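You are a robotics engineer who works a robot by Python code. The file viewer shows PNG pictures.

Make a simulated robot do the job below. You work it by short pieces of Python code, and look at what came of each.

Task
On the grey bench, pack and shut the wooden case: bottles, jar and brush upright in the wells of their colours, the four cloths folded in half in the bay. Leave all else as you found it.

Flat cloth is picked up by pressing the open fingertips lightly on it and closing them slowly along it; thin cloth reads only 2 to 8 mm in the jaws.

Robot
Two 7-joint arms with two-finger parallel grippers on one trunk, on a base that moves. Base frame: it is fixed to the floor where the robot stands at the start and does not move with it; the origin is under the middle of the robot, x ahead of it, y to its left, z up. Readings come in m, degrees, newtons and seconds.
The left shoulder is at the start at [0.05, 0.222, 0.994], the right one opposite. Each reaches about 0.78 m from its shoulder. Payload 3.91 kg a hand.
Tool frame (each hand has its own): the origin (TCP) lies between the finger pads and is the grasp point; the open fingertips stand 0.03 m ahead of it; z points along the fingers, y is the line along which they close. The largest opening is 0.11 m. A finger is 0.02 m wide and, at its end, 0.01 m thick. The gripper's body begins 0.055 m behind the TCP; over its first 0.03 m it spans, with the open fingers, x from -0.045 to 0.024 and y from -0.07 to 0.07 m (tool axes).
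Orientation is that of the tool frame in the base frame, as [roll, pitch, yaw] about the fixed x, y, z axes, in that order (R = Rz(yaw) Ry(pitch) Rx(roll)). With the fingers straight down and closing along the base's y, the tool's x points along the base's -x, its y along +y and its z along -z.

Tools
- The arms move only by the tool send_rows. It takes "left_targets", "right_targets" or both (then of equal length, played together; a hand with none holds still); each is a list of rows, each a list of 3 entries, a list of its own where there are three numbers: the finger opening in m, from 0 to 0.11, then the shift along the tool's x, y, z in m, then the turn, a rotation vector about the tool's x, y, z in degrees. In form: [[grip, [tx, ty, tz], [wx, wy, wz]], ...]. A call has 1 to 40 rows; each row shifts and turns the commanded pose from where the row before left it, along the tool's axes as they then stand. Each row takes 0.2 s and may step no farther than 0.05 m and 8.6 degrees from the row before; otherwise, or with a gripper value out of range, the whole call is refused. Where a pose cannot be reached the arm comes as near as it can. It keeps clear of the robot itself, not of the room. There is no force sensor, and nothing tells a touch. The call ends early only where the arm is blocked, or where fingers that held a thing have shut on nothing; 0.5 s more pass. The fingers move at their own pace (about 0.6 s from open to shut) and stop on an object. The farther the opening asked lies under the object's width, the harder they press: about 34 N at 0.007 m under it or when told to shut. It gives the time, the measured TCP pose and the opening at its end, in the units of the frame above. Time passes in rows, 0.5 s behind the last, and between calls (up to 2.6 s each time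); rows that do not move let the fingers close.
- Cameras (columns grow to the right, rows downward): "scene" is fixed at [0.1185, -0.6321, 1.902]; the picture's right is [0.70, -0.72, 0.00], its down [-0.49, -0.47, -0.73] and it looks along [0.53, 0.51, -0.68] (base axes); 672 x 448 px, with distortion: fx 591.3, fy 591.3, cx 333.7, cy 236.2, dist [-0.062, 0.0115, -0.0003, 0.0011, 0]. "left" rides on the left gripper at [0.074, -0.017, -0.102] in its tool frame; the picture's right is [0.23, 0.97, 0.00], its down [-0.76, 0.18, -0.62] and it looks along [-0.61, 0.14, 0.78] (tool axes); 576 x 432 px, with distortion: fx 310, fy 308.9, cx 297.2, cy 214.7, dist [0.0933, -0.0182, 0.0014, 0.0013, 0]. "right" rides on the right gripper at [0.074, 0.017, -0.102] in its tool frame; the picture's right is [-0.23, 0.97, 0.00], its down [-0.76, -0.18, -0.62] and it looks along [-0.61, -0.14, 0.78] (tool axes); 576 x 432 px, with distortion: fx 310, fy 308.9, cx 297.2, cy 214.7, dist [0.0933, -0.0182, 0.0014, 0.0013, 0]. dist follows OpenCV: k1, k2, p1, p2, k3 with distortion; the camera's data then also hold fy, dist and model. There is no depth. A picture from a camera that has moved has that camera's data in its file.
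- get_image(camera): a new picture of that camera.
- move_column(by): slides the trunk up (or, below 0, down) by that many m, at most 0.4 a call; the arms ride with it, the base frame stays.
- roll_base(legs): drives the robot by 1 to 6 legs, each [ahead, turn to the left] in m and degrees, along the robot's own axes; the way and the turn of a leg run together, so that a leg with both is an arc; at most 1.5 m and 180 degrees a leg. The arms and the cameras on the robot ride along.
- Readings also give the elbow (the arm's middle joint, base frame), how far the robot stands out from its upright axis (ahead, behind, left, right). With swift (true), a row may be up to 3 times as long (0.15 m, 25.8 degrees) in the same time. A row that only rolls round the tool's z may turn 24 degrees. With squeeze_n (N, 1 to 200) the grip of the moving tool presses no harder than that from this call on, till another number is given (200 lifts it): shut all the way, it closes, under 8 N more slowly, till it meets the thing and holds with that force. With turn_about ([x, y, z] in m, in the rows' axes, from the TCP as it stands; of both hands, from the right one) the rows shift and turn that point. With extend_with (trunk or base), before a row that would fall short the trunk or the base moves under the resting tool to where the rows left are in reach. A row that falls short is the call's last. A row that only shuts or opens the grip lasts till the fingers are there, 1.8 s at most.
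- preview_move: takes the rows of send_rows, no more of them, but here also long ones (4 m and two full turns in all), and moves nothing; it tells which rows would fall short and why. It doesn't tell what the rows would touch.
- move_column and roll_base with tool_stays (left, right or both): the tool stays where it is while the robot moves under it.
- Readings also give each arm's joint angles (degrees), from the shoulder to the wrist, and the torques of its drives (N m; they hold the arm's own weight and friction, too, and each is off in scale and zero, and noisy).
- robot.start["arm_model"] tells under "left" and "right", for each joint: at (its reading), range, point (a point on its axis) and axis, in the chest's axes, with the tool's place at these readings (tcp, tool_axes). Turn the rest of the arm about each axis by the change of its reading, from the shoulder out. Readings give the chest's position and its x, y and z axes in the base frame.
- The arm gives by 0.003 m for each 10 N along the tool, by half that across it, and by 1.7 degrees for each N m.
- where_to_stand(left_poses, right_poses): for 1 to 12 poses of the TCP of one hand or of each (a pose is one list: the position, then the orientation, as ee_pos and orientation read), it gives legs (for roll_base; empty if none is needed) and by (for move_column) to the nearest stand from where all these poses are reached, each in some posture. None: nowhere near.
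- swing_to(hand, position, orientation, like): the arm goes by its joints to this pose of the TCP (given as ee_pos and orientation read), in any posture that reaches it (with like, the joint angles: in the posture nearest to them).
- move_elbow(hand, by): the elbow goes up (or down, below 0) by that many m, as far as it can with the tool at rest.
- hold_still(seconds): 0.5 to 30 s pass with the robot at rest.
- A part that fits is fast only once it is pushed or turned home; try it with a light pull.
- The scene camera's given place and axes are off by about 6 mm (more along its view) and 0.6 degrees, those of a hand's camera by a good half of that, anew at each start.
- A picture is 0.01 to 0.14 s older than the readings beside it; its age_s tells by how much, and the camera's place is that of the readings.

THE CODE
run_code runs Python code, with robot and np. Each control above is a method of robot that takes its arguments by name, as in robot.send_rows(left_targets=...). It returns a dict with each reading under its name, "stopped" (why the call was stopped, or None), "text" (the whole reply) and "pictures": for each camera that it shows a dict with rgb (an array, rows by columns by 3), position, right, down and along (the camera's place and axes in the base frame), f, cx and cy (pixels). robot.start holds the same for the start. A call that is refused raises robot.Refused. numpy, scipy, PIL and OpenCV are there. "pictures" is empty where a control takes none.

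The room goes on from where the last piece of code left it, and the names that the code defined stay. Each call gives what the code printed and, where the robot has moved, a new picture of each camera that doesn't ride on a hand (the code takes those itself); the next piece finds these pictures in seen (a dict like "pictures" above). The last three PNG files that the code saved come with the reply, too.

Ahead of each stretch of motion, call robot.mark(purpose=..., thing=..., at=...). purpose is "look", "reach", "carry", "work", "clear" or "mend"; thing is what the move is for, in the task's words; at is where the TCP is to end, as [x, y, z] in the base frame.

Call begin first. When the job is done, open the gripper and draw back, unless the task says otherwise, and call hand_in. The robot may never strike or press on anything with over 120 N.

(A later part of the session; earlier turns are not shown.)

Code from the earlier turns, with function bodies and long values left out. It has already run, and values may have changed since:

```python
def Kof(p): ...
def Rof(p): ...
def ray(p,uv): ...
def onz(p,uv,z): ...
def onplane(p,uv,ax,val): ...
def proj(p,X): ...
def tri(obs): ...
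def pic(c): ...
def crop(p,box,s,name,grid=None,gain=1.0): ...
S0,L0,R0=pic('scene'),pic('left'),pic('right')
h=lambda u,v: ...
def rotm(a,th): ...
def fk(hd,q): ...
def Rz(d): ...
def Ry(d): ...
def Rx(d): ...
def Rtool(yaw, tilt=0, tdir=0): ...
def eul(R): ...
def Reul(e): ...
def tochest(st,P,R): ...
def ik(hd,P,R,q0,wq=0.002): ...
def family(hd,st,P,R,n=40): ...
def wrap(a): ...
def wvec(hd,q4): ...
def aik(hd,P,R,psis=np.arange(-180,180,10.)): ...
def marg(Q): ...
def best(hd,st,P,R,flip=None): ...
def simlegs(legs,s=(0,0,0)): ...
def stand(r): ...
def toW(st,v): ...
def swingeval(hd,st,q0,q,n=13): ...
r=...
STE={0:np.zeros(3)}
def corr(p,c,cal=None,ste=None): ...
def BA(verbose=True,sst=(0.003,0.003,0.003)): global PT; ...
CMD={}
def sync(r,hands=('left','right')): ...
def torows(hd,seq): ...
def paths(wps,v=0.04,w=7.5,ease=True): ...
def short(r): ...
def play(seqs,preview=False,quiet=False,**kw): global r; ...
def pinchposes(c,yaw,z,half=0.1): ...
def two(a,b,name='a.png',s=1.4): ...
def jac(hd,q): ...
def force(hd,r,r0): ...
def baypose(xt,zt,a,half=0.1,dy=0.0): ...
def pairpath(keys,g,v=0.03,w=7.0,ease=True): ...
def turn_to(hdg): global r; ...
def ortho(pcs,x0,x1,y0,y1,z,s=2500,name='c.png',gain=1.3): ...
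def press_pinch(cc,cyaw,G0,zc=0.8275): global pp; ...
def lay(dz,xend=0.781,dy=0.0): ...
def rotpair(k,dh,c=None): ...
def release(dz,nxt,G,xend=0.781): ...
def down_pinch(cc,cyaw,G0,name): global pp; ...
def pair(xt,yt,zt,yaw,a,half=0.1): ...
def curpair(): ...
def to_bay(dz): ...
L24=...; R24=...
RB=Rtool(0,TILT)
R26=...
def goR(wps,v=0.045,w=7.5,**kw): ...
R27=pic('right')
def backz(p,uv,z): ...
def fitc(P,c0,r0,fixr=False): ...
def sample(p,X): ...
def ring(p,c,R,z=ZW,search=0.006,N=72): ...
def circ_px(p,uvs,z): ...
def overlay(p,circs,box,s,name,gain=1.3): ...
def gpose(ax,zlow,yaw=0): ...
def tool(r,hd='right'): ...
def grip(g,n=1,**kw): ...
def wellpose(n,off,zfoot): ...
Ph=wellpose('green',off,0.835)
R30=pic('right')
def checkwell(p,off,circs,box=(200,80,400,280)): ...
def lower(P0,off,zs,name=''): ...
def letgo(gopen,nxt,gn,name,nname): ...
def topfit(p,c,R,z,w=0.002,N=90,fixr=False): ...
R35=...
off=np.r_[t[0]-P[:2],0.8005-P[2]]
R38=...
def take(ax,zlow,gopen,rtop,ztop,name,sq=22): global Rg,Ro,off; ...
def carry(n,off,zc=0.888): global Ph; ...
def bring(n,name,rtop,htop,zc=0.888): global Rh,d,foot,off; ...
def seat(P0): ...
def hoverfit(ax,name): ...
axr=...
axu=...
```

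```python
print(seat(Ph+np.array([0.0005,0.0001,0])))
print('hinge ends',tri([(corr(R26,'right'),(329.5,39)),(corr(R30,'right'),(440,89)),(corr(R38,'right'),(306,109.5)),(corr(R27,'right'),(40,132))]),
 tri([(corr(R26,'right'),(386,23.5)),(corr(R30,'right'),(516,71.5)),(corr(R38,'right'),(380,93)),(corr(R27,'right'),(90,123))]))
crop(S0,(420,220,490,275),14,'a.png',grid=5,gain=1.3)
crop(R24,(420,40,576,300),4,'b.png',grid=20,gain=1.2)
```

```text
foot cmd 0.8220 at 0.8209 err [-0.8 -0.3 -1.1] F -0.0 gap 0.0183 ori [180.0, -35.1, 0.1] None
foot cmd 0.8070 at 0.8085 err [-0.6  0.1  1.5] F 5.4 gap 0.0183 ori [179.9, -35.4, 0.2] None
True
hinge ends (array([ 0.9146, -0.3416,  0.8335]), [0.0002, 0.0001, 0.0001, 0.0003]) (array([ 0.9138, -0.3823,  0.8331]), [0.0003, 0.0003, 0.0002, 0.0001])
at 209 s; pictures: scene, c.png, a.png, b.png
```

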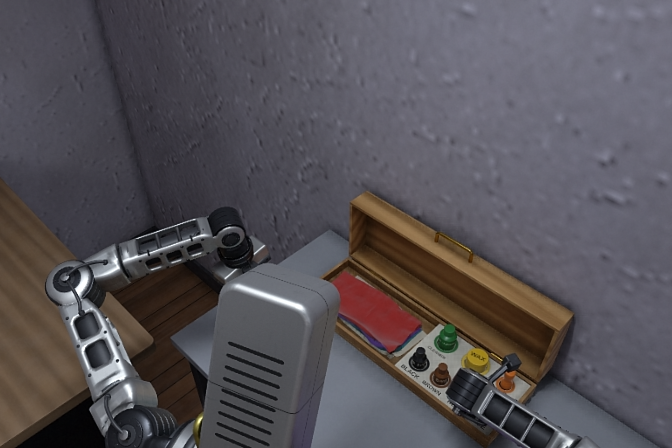

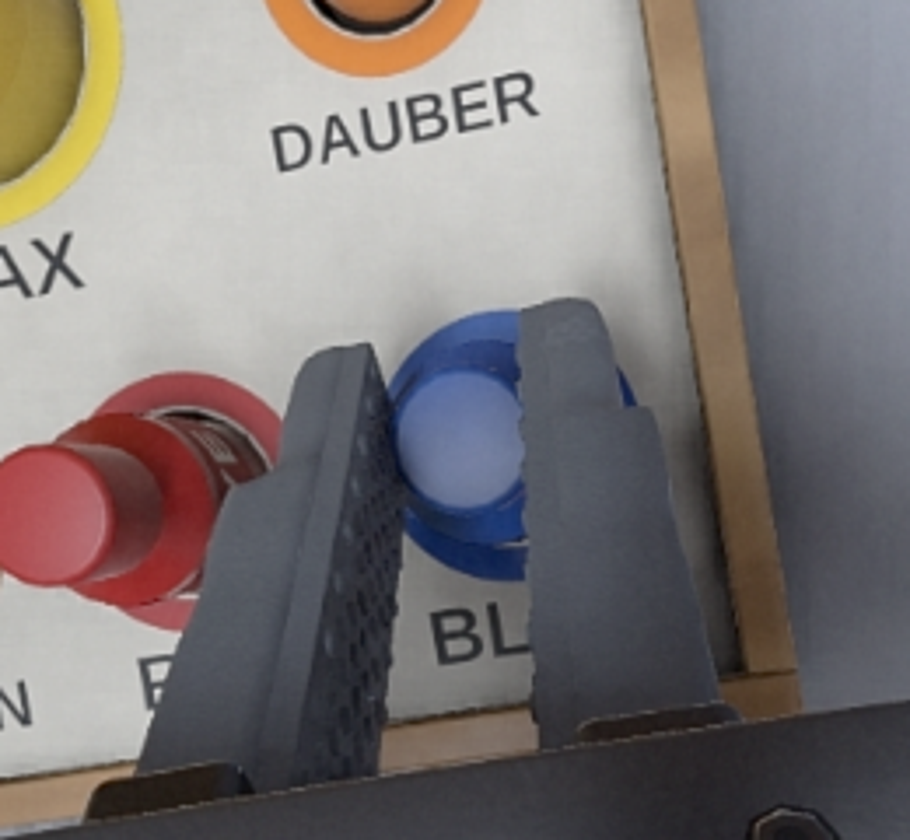

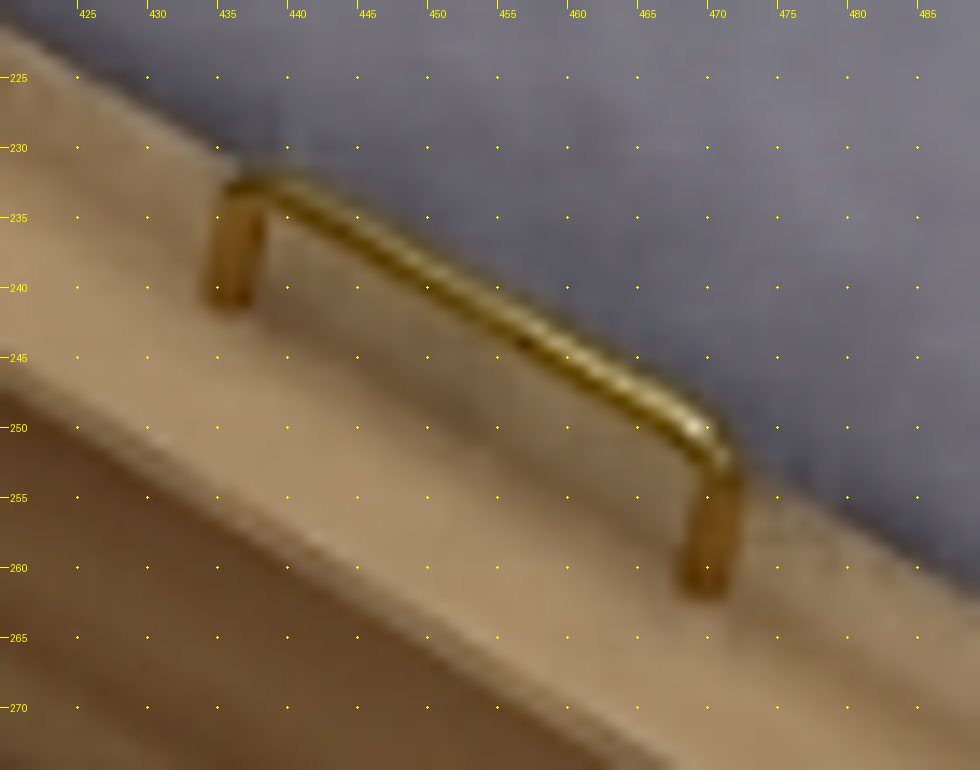

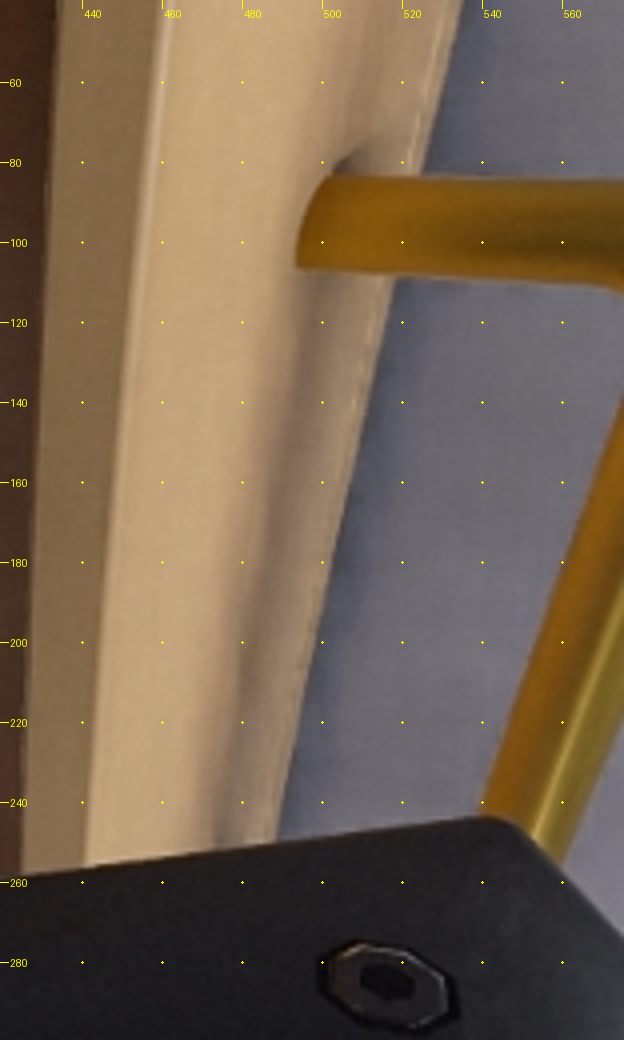

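```python
def scene_here(p):
    q=corr(p,'scene');s=STE[1];c=np.array([0.265,-0.32,0]);Rb=Rz(-np.degrees(s[2]))
    R=Rb@Rof(q);q.update(position=c+Rb@(q['position']-np.array([s[0],s[1],0])-c),right=R[:,0],down=R[:,1],along=R[:,2]);return q
Sc=scene_here(S0);Rc=corr(R24,'right')
print('post foot',tri([(Sc,(435.7,240.8)),(Rc,(499.5,95))]))
def plane(p,a,b):
    o,d1=ray(p,a);_,d2=ray(p,b);n=np.cross(d1,d2);n/=np.linalg.norm(n);return n,n@o
n1,k1=plane(Sc,(443,235),(467,249.2));n2,k2=plane(Rc,(576,170),(550,243))
for y in (-0.15,-0.18,-0.21):
    print(y,np.linalg.solve(np.array([n1[[0,2]],n2[[0,2]]]),np.array([k1-n1[1]*y,k2-n2[1]*y])))
print([onz(Sc,uv,1.014) for uv in [(435.7,240.8),(469.6,261.3)]],[onplane(Sc,(455,242),1,y) for y in (-0.178,-0.181,-0.184)])
print('bench back edge',onz(corr(R27,'right'),(240,17),0.8005),onz(corr(R35,'right'),(160,80),0.8005))
print('lid corner',tri([(Sc,(349.5,202)),(corr(L24,'left'),(499,116))]),tri([(Sc,(366,190.5)),(corr(L24,'left'),(557,104))]))
```

```text
post foot (array([ 0.9515, -0.1368,  1.0143]), [0.001, 0.001])
-0.15 [0.9545 1.0398]
-0.18 [0.9537 1.0401]
-0.21 [0.9529 1.0405]
[array([ 0.953 , -0.1357,  1.014 ]), array([ 0.9514, -0.2265,  1.014 ])] [array([ 0.9622, -0.178 ,  1.0316]), array([ 0.9566, -0.181 ,  1.0373]), array([ 0.951 , -0.184 ,  1.0431])]
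bench back edge [ 0.9792 -0.5053  0.8005] [ 0.9771 -0.5993  0.8005]
lid corner (array([0.9228, 0.094 , 1.0079]), [0.0034, 0.0034]) (array([0.9799, 0.0931, 1.0134]), [0.0012, 0.0012])
at 209 s; pictures: none, as the robot has not moved
```

```python
HY=-0.6;HNG=np.array([0.9163,-0.181,0.832]);BAR=np.array([0.9537,-0.181,1.040]);HAX=Rz(HY)@np.array([0,1.,0])
def barat(th): return HNG+rotm(HAX,-np.radians(th))@(BAR-HNG)
def lidpose(th,a,s=0.012,lean=0,back=0.0,dy=0.0):
    R=Rz(HY)@Rtool(90,a)@Ry(lean)
    return barat(th)+HAX*dy-(0.03-s+back)*R[:,2],R
def atilt(th): return 40+20*np.clip((th-10)/80,0,1)
st=stand(r);print(st,barat(91))
for lean in (0,12,-12):
    print('lean',lean,lidpose(0,40,lean=lean)[1][:,2])
    for th in (0,15,30,45,60,75,91):
        P,R=lidpose(th,atilt(th),lean=lean,dy=-0.012);m,q=best('right',st,P,R,False)
        print(th,P,round(m),None if q is None else np.round(q))
```

```text
(0.2646, -0.3199, np.float64(19.20865484615147), 1.0462) [ 0.7077 -0.1784  0.8658]
lean 0 [ 0.6428 -0.0067 -0.766 ]
0 [ 0.942  -0.1929  1.0538] 27 [ 105.    4.  -85.   41. -118.   83.  -34.]
15 [ 0.8866 -0.1923  1.0561] 33 [ 115.   10. -103.   64. -103.   81.  -17.]
30 [ 0.8318 -0.1917  1.0436] 35 [ 122.   12. -110.   82. -102.   80.   -1.]
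45 [ 0.782  -0.1912  1.0174] 30 [ 128.   10. -117.   96. -102.   78.   14.]
60 [ 0.7405 -0.1908  0.9793] 30 [ 126.    7. -117.  105. -109.   83.   28.]
75 [ 0.71   -0.1904  0.932 ] 25 [ 121.    2. -119.  111. -116.   88.   40.]
91 [ 0.692  -0.1903  0.8748] 19 [ 113.   -4. -124.  111. -124.   93.   50.]
lean 12 [ 0.6309  0.2013 -0.7493]
0 [ 0.9422 -0.1966  1.0535] 37 [ 105.   14.  -86.   54. -111.   74.  -32.]
15 [ 0.8868 -0.196   1.0558] 42 [ 117.   19. -105.   73. -100.   68.  -16.]
30 [ 0.8321 -0.1955  1.0433] 42 [ 118.   22. -103.   91. -109.   73.   -2.]
45 [ 0.7823 -0.1949  1.0171] 36 [ 116.   23. -102.  104. -117.   79.   10.]
60 [ 0.7407 -0.1945  0.9791] 30 [ 121.   18. -112.  114. -122.   79.   27.]
75 [ 0.7103 -0.1942  0.9317] 24 [ 122.    9. -121.  120. -127.   79.   43.]
91 [ 0.6923 -0.194   0.8746] 23 [ 107.    7. -121.  120. -141.   92.   47.]
lean -12 [ 0.6265 -0.2145 -0.7493]
0 [ 0.9423 -0.1891  1.0535] -99 None
15 [ 0.8869 -0.1886  1.0558] 23 [ 113.    0. -102.   50. -108.   92.  -20.]
30 [ 0.8322 -0.188   1.0433] 25 [ 124.    2. -117.   71.  -95.   86.   -3.]
45 [ 0.7824 -0.1875  1.0171] 25 [ 125.    2. -116.   85.  -99.   90.   12.]
60 [ 0.7408 -0.187   0.9791] 21 [ 123.    0. -115.   95. -103.   94.   25.]
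75 [ 0.7104 -0.1867  0.9317] 18 [ 118.   -4. -118.  100. -108.   97.   37.]
91 [ 0.6924 -0.1865  0.8746] 13 [ 111.  -10. -123.  101. -113.   99.   47.]
at 209 s; pictures: none, as the robot has not moved
```

```python
P,Rr,_=CMD['right'];P=P+[0,0,0.002]
robot.mark(purpose="clear",thing="blue bottle",at=(P+[-0.012,0,0.05]).tolist())
play({'right':[(P,Rr,0.034)]},quiet=True);print(r['right_finger_gap'],r['stopped'])
DY=-0.008
Pp,Rp=lidpose(0,40,back=0.04,dy=DY)
robot.mark(purpose="reach",thing="lid handle",at=lidpose(0,40,dy=DY)[0].tolist())
goR([(P+[-0.008,0,0.035],Rr,0.034),(P+[-0.005,0.04,0.09],Rtool(14,36),0.034),(np.array([0.855,-0.225,1.085]),Rtool(72,39),0.03),(Pp,Rp,0.028)],v=[0.025,0.04,0.045,0.035],w=8)
R41,L41,S41=pic('right'),pic('left'),pic('scene');two(L41,R41)
crop(S41,(280,200,580,448),4,'b.png')
Rc=corr(R41,'right');print(proj(Rc,[BAR+HAX*t for t in (-0.03,0,0.03)]))
overlay(Rc,[tuple(BAR+HAX*t)+(0.0003,) for t in np.linspace(-0.045,0.045,10)],(150,0,450,300),3,'c.png')
```

```text
0.0343 None
t=212.9 None [0.916, -0.1894, 1.0833] [140.0, 0.0, 89.3] gap=0.0285 err=[-0.3 -0.8 -1.1] q=[117, 4, -107, 47, -95, 79, -28] tq=[16.47, 0.78, 3.71, -2.32, -0.45, -0.27, -0.01] chest=[ 0.265  -0.32   19.2087  1.0464]
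[[302.8757 176.7373]
 [290.4589 129.2356]
 [274.6646  68.3979]]
at 213 s; pictures: scene, a.png, b.png, c.png
```

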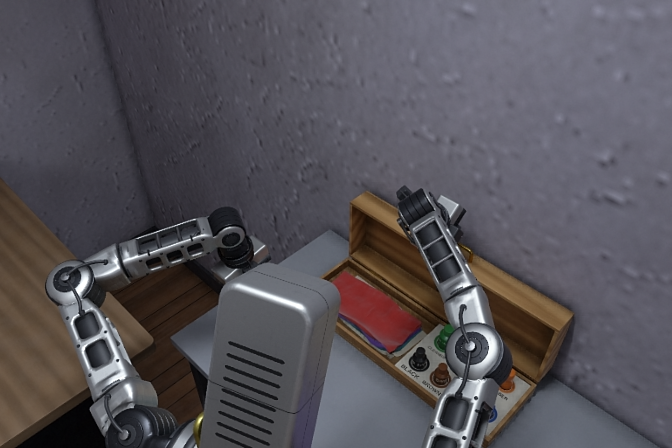

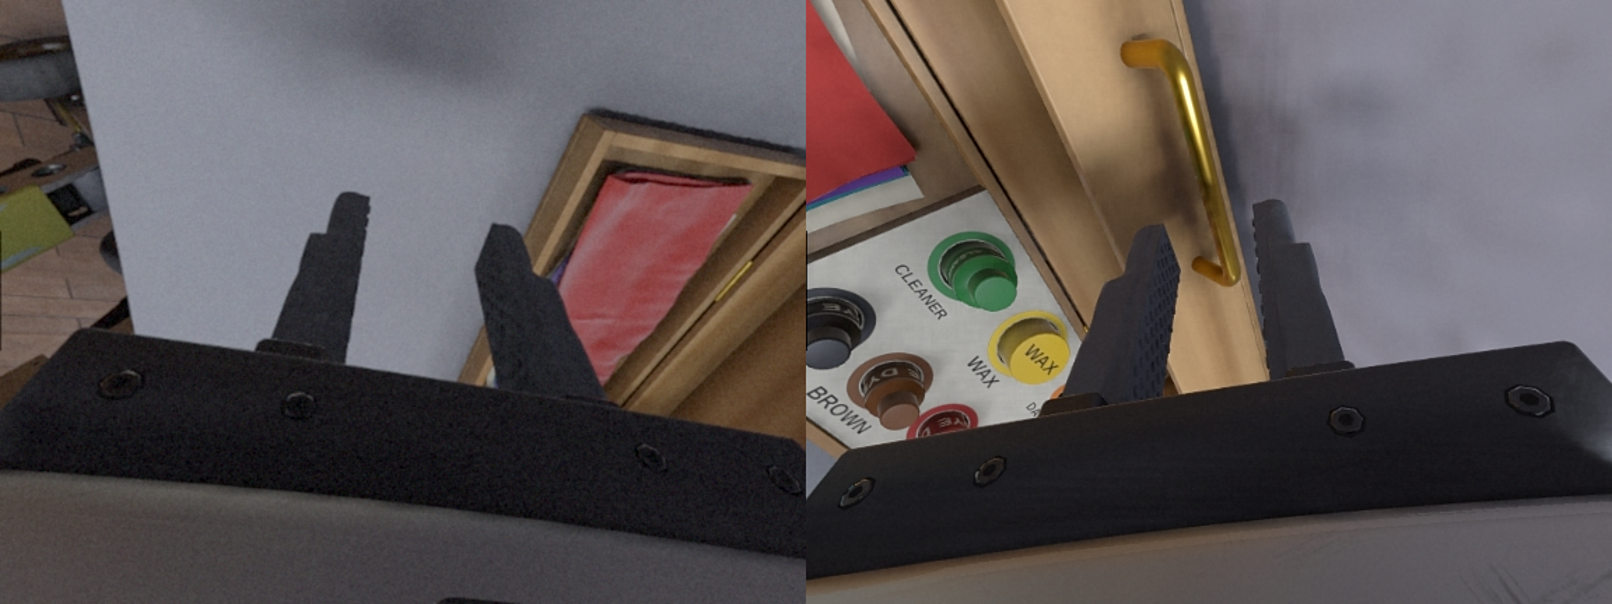

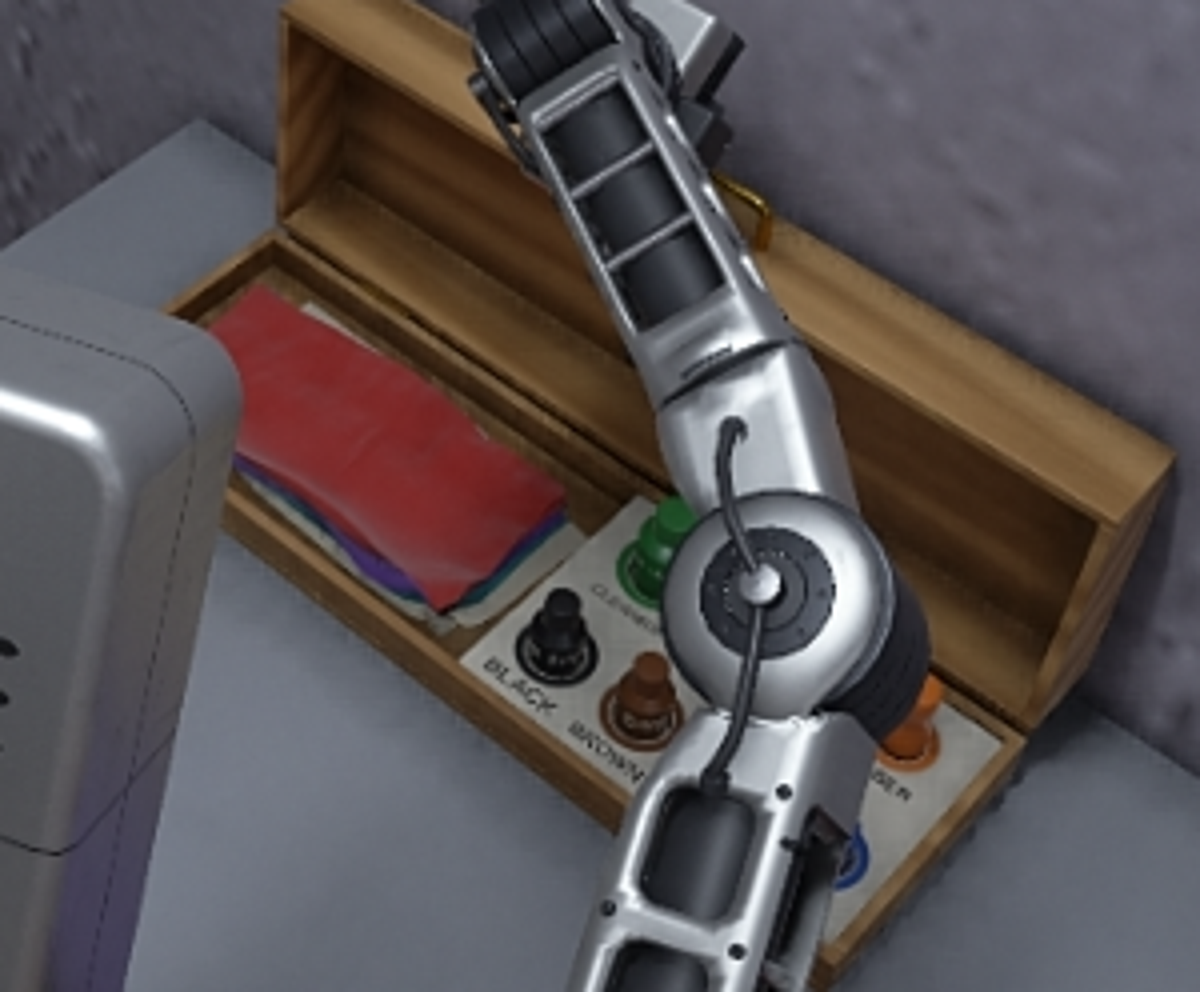

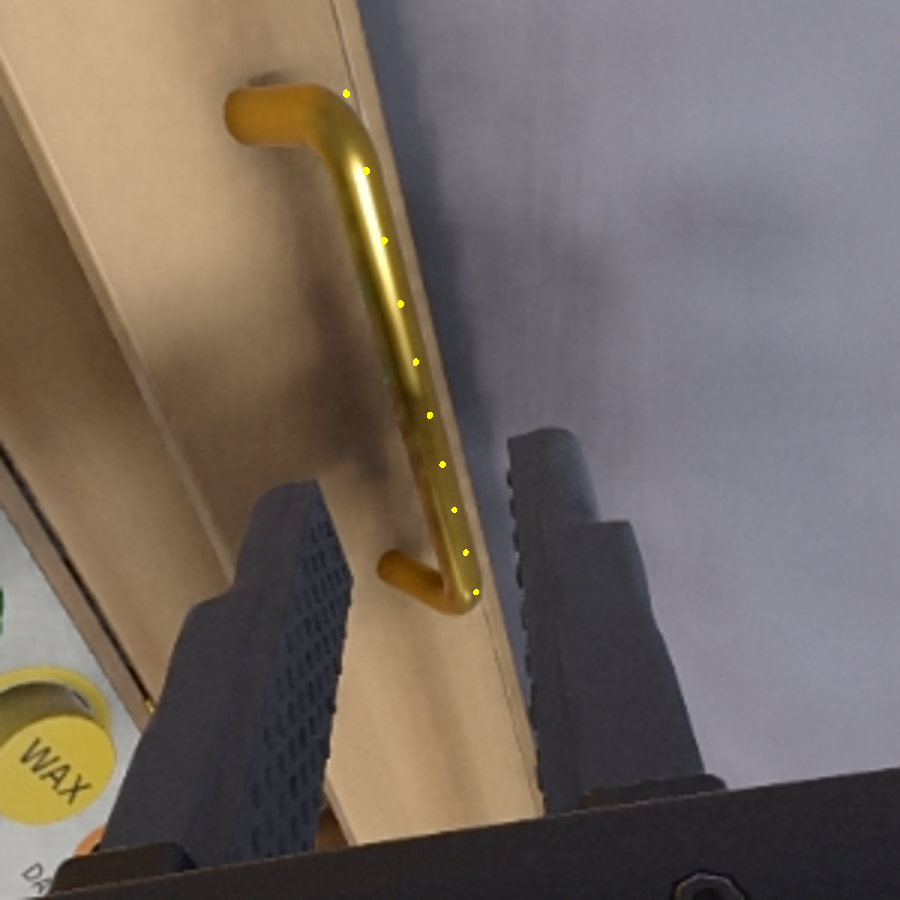

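```python
n3,k3=plane(corr(R41,'right'),(269.3,60),(302,185))
A=np.array([n1[[0,2]]*0.5,n2[[0,2]],n3[[0,2]]]);y=-0.181;b=np.array([(k1-n1[1]*y)*0.5,k2-n2[1]*y,k3-n3[1]*y])
s=np.linalg.lstsq(A,b,rcond=None)[0];print(s,A@s-b)
print('post',tri([(corr(R41,'right'),(232,38.5)),(corr(R24,'right'),(499.5,95))]))
BAR=np.array([s[0],y,s[1]])
Pg,Rg_=lidpose(0,40,dy=DY)
r0=r
goR([(Pg+[0,0,0.0008],Rg_,0.024)],v=0.015)
print('F',force('right',r,r0))
R42=pic('right');overlay(corr(R42,'right'),[tuple(BAR+HAX*t)+(0.0002,) for t in np.linspace(-0.045,0.045,10)],(150,0,450,300),3,'c.png')
```

```text
[0.9518 1.0404] [ 0.0006 -0.0001 -0.0002]
post (array([ 0.9518, -0.1378,  1.0133]), [0.0001, 0.0001])
t=214.1 None [0.9402, -0.1889, 1.0529] [140.0, 0.1, 89.4] gap=0.0254 err=[ 0.  -0.  -2.1] q=[113, 2, -108, 41, -96, 75, -31] tq=[18.3, 1.63, 3.05, -1.51, -0.6, -0.38, 0.01] chest=[ 0.2651 -0.3199 19.2087  1.0465]
F -2.2317598744656086
at 214 s; pictures: scene, c.png
```

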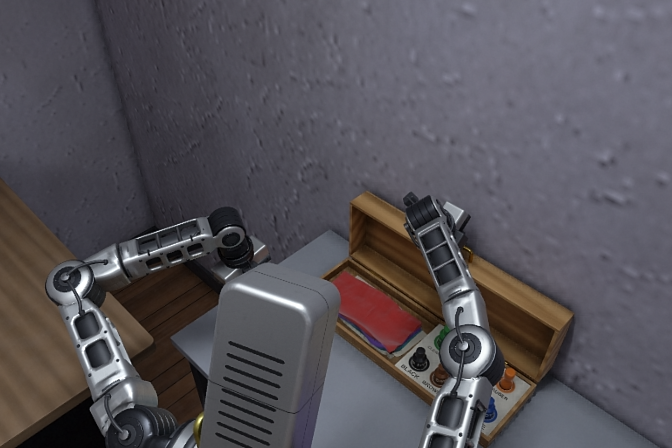

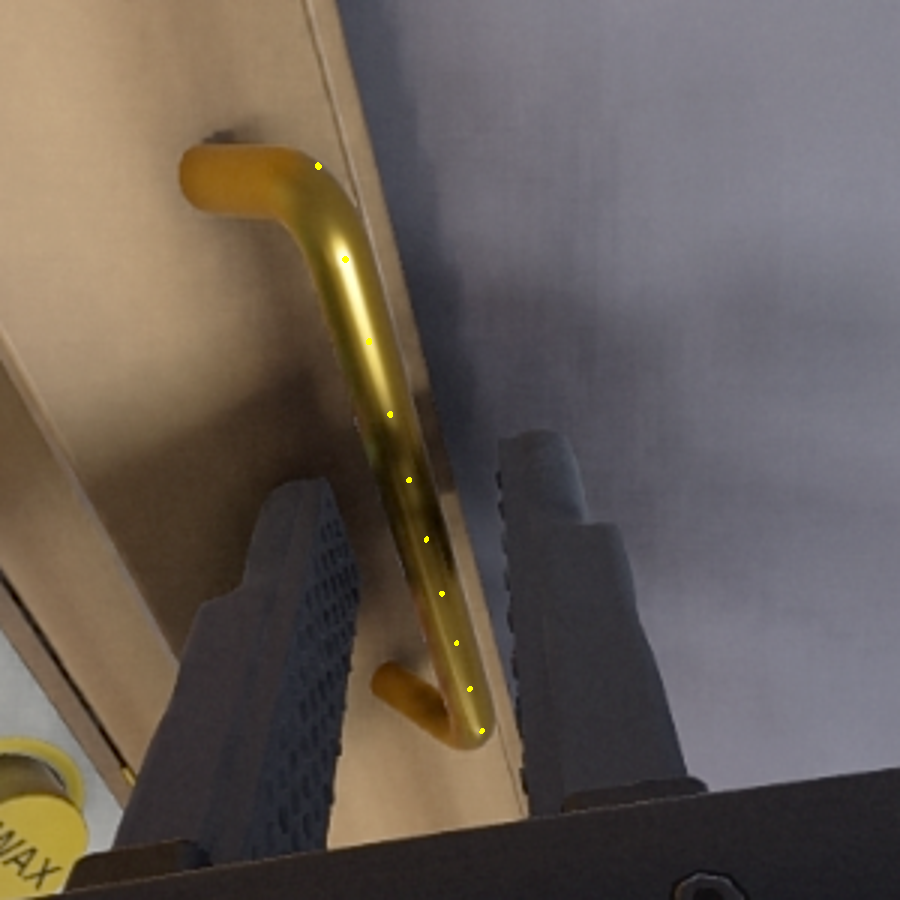

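```python
robot.mark(purpose="work",thing="lid (shut it by its handle)",at=lidpose(91,60,dy=DY)[0].tolist())
ZB=np.array([0,0,0.0016])
P,Rr,_=CMD['right'];play({'right':[(Pg+ZB,Rr,0.0)]*3},quiet=True,squeeze_n=30);print(r['right_finger_gap'],r['stopped'],r['right_ee_pos'])
def arc(ths):
    seq={'right':[(lidpose(t,atilt(t),dy=DY)[0]+ZB,lidpose(t,atilt(t),dy=DY)[1],0.0) for t in ths]}
    x=robot.preview_move(right_targets=torows('right',seq['right']))
    if 'every row' not in x['text']: print(x['text']);return False
    play(seq);return not r['stopped']
if r['right_finger_gap']>0.004:
    arc([1.5,4.5,9,14,18,20])
R43=pic('right');crop(R43,(0,0,576,432),1.8,'a.png',gain=1.2)
crop(pic('scene'),(280,170,600,448),3.5,'b.png')
```

```text
0.0078 None [0.9398, -0.189, 1.0536]
t=217.4 stopped=None chest=[ 0.2656 -0.3196 19.2141  1.0469]
 left: [0.6007, 0.0804, 0.9798] [170.0, 0.1, 89.8] gap=0.0398 err=[ 0.7  0.4 -0.2] q=[119, 59, -104, 104, 103, -88, -65] tq=[9.82, -2.96, 6.3, -0.92, -0.11, -0.02, -0.02]
 right: [0.8662, -0.1879, 1.0535] [137.7, 0.0, 89.3] gap=0.0078 err=[ 0.   0.2 -1.4] q=[121, 10, -110, 70, -98, 78, -11] tq=[19.4, 2.01, 5.31, -3.8, -1.72, -0.03, -0.39]
at 217 s; pictures: scene, a.png, b.png
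```

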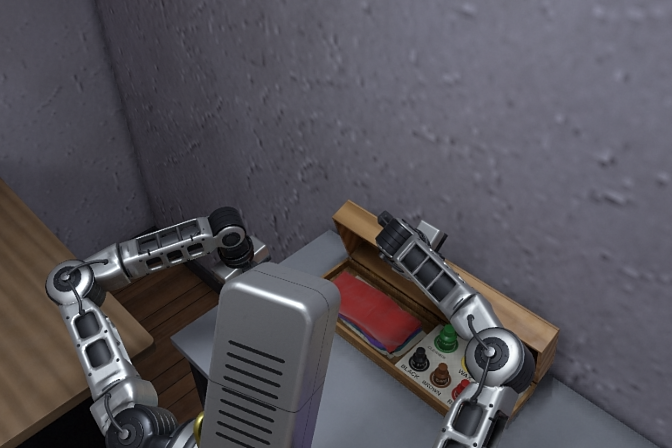

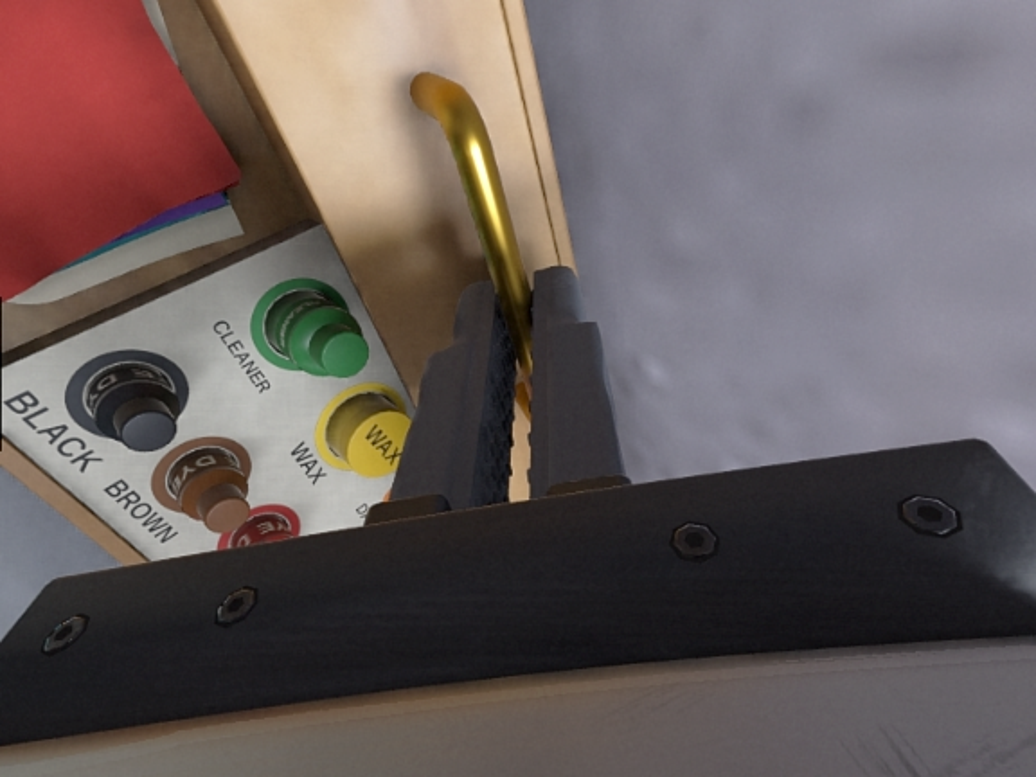

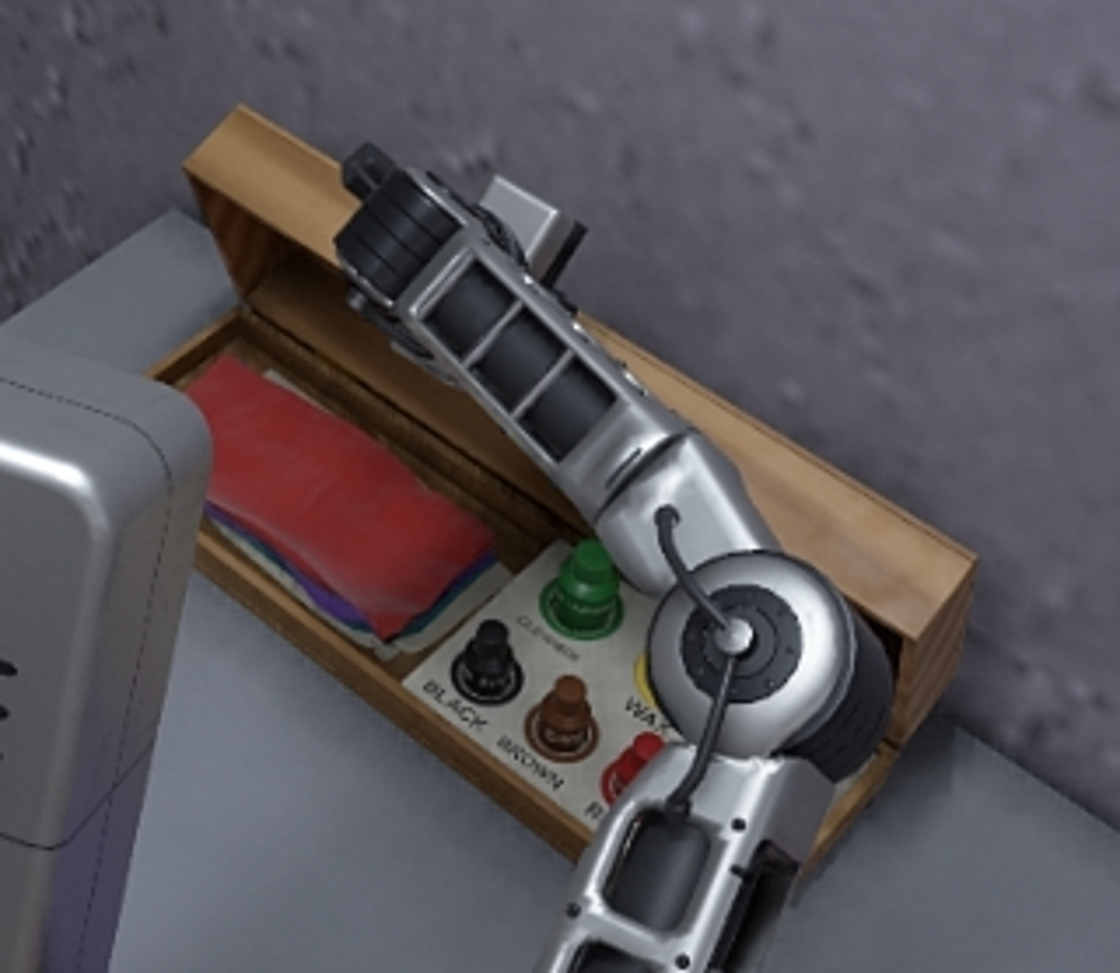

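```python
print(r['right_elbow'])
arc([23,29,36,43,50,57,64,70,76,81,84,85.5])
print(r['right_elbow'])
R44,L44=pic('right'),pic('left');two(L44,R44)
crop(pic('scene'),(280,190,600,448),3.5,'b.png')
```

```text
[0.64, -0.458, 1.193]
t=220.1 stopped=None chest=[ 0.2651 -0.3196 19.2141  1.0471]
 left: [0.6002, 0.0804, 0.98] [169.9, 0.1, 89.8] gap=0.0398 err=[0.2 0.4 0. ] q=[119, 59, -104, 104, 103, -88, -65] tq=[9.86, -3.32, 6.61, -1.02, -0.11, 0.01, 0.02]
 right: [0.6944, -0.1859, 0.8944] [121.3, -0.1, 90.0] gap=0.0078 err=[-1.4  0.4 -0.3] q=[116, -3, -122, 112, -121, 91, 48] tq=[12.97, 3.46, 2.97, -1.29, -0.09, 1.34, -0.09]
[0.63, -0.394, 1.168]
at 220 s; pictures: scene, a.png, b.png
```

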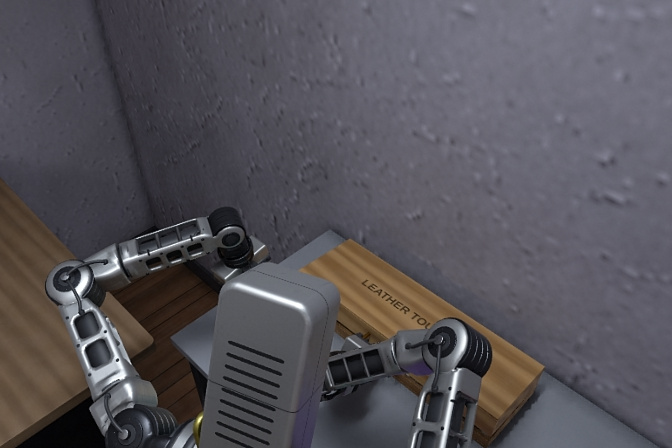

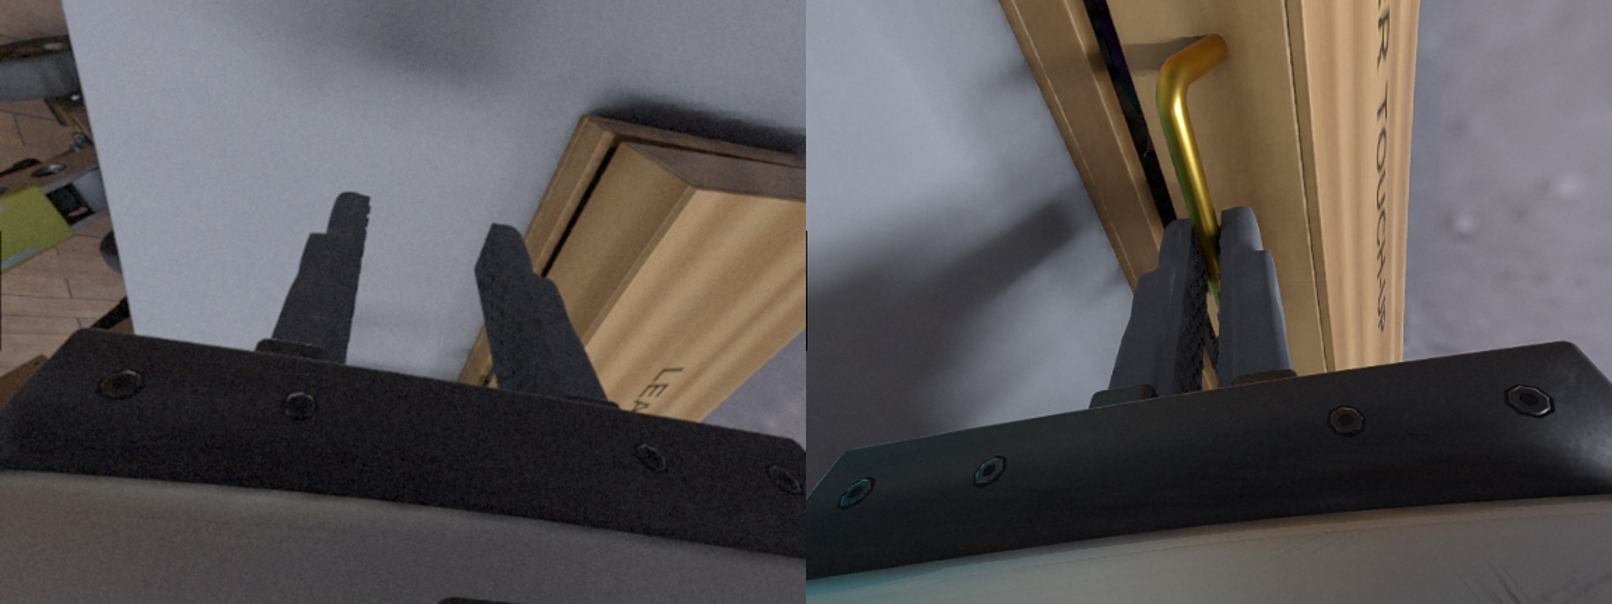

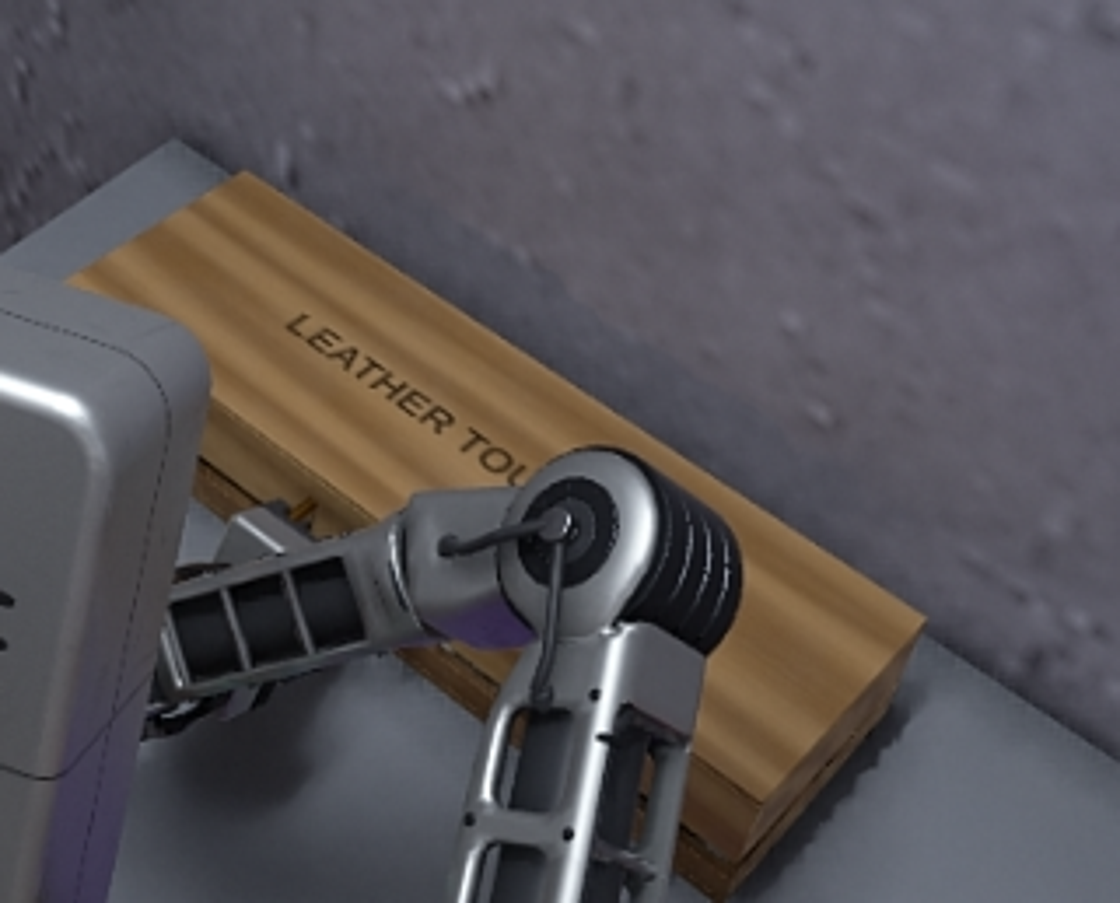

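```python
r0=r
for ths in ([88,90],[91.2],[92.2]):
    arc(ths);e=r['right_ee_pos'][2]-CMD['right'][0][2];F=force('right',r,r0);print(ths,'ez',round(e*1000,1),'F',round(F,1))
    if e>0.002 or F>7: break
R45,L45=pic('right'),pic('left');two(L45,R45)
crop(pic('scene'),(440,350,580,448),7,'b.png',gain=1.4)
```

```text
t=220.9 stopped=None chest=[ 0.2651 -0.3196 19.2087  1.0471]
 left: [0.6002, 0.0804, 0.98] [169.9, 0.1, 89.8] gap=0.0398 err=[0.2 0.4 0. ] q=[119, 59, -104, 104, 103, -88, -65] tq=[9.76, -3.45, 6.42, -1.06, -0.12, 0.0, -0.01]
 right: [0.6906, -0.1858, 0.8779] [119.7, 0.0, 89.9] gap=0.0078 err=[-1.6  0.5 -0.2] q=[114, -5, -124, 111, -123, 92, 51] tq=[12.46, 3.1, 2.42, -1.21, -0.17, 1.42, -0.01]
[88, 90] ez -0.2 F 1.6
t=221.3 stopped=None chest=[ 0.2649 -0.3197 19.2087  1.0473]
 left: [0.6001, 0.0803, 0.9803] [169.9, 0.1, 89.8] gap=0.0398 err=[0.1 0.3 0.3] q=[119, 59, -104, 104, 103, -88, -65] tq=[9.51, -3.15, 6.44, -1.08, -0.14, 0.05, -0.02]
 right: [0.6903, -0.1858, 0.8761] [119.5, 0.0, 89.9] gap=0.0078 err=[-1.2  0.5  2.3] q=[114, -6, -124, 111, -123, 92, 51] tq=[9.73, 2.21, 2.42, -0.33, 0.48, 0.74, 0.04]
[91.2] ez 2.3 F 7.8
at 221 s; pictures: scene, a.png, b.png
```

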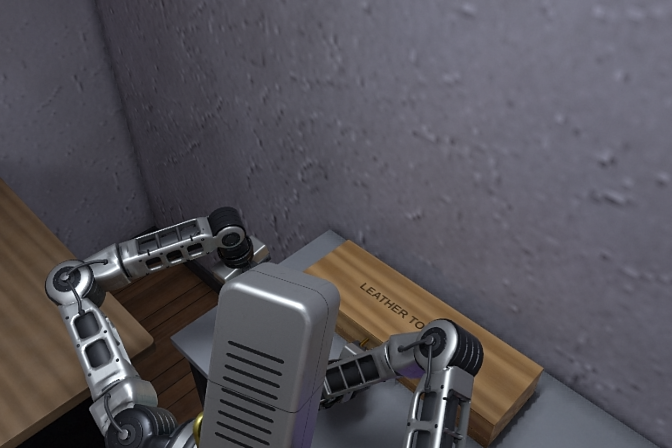

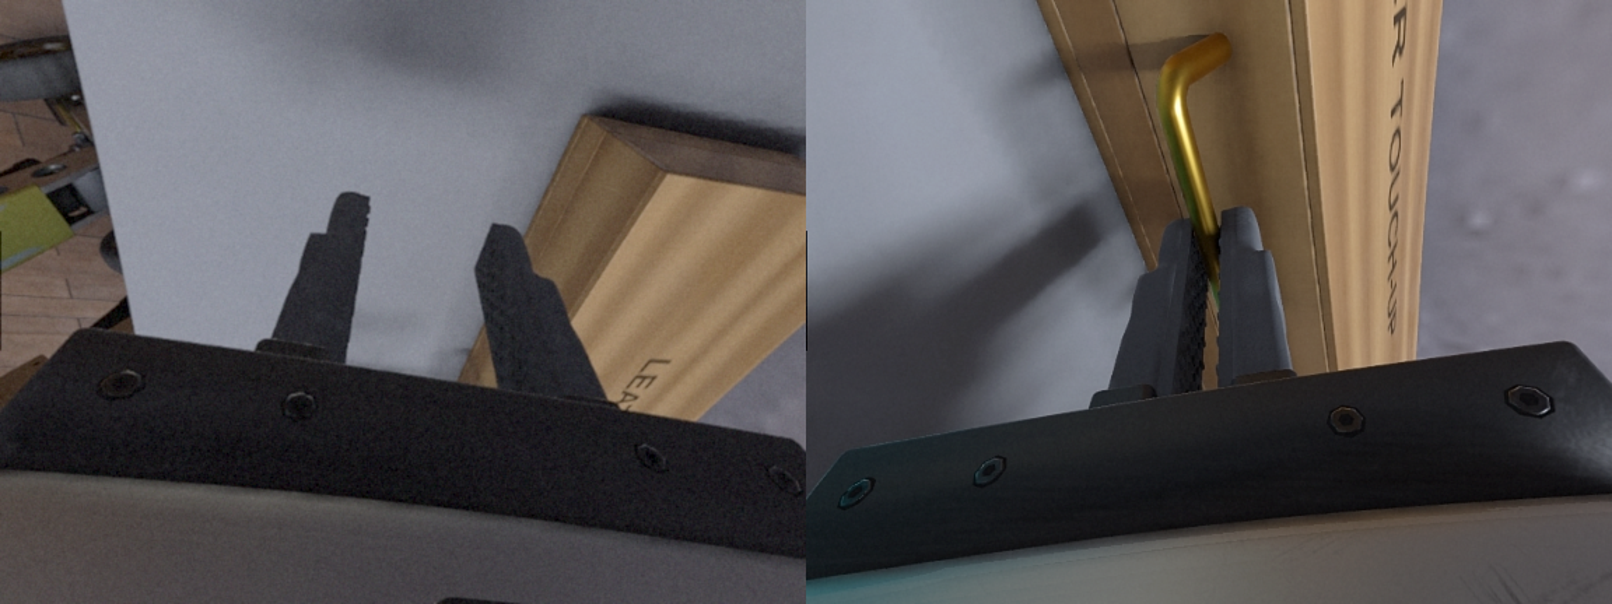

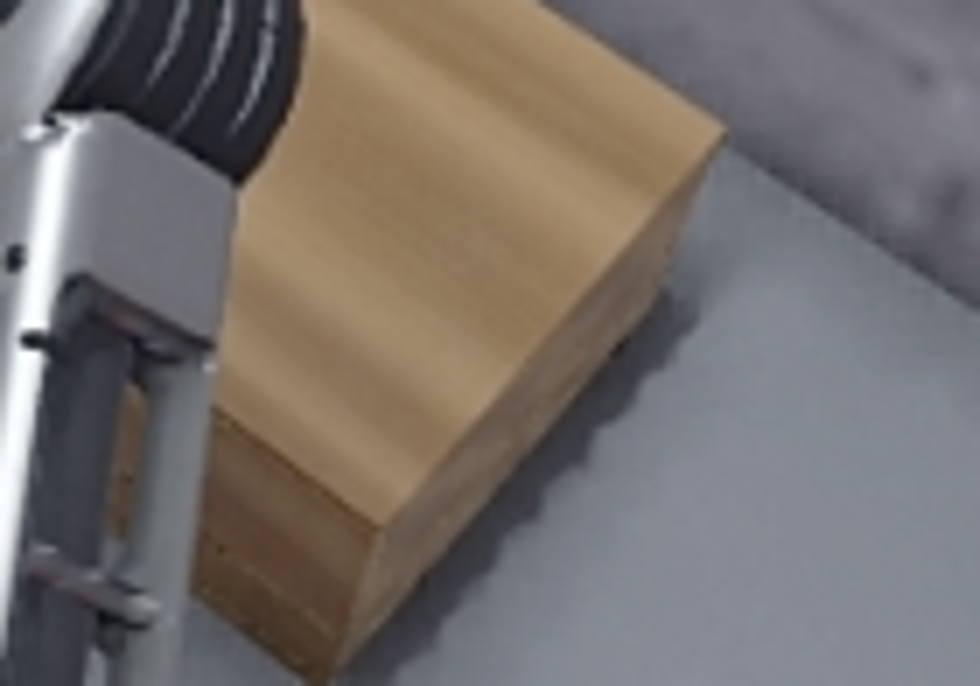

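```python
Pc,Rr=lidpose(90.4,60,dy=DY);Pc=Pc+ZB
Pend=np.array([0.63,-0.30,0.98])
robot.mark(purpose="clear",thing="lid handle",at=Pend.tolist())
play({'right':[(Pc,Rr,0.024)]*2},quiet=True,squeeze_n=200);print(r['right_finger_gap'],r['stopped'])
if r['stopped']: sync(r,('right',))
PL,RL,_=CMD['left']
seq=paths({'right':[(Pc-0.03*Rr[:,2]+[0,0,0.002],Rr,0.026),(np.array([0.645,-0.22,0.93]),Rtool(90,45),0.06),(Pend,Rtool(90,22),0.11)],
           'left':[(PL,RL,0.04),(PL,RL,0.07),(PL,RL,0.11)]},v=[0.018,0.035,0.04])
x=play(seq,preview=True)
if 'every row' in x['text']: play(seq)
R46,L46,S46=pic('right'),pic('left'),pic('scene');two(L46,R46)
crop(S46,(280,190,672,448),3.2,'b.png',gain=1.3)
```

```text
0.0238 None
8 rows: every row is in reach
t=224.7 stopped=None chest=[ 0.265  -0.3199 19.2087  1.0463]
 left: [0.6002, 0.0803, 0.9801] [169.9, 0.2, 89.8] gap=0.1096 err=[0.2 0.3 0.1] q=[119, 59, -104, 104, 103, -88, -65] tq=[10.17, -4.02, 6.34, -1.08, -0.16, 0.0, 0.01]
 right: [0.629, -0.3004, 0.9786] [157.9, 0.1, 90.0] gap=0.11 err=[-1.  -0.4 -1.4] q=[124, 32, -99, 128, -82, 89, 22] tq=[10.29, 0.32, 4.63, -2.23, -0.37, 0.08, -0.05]
at 225 s; pictures: scene, a.png, b.png
```

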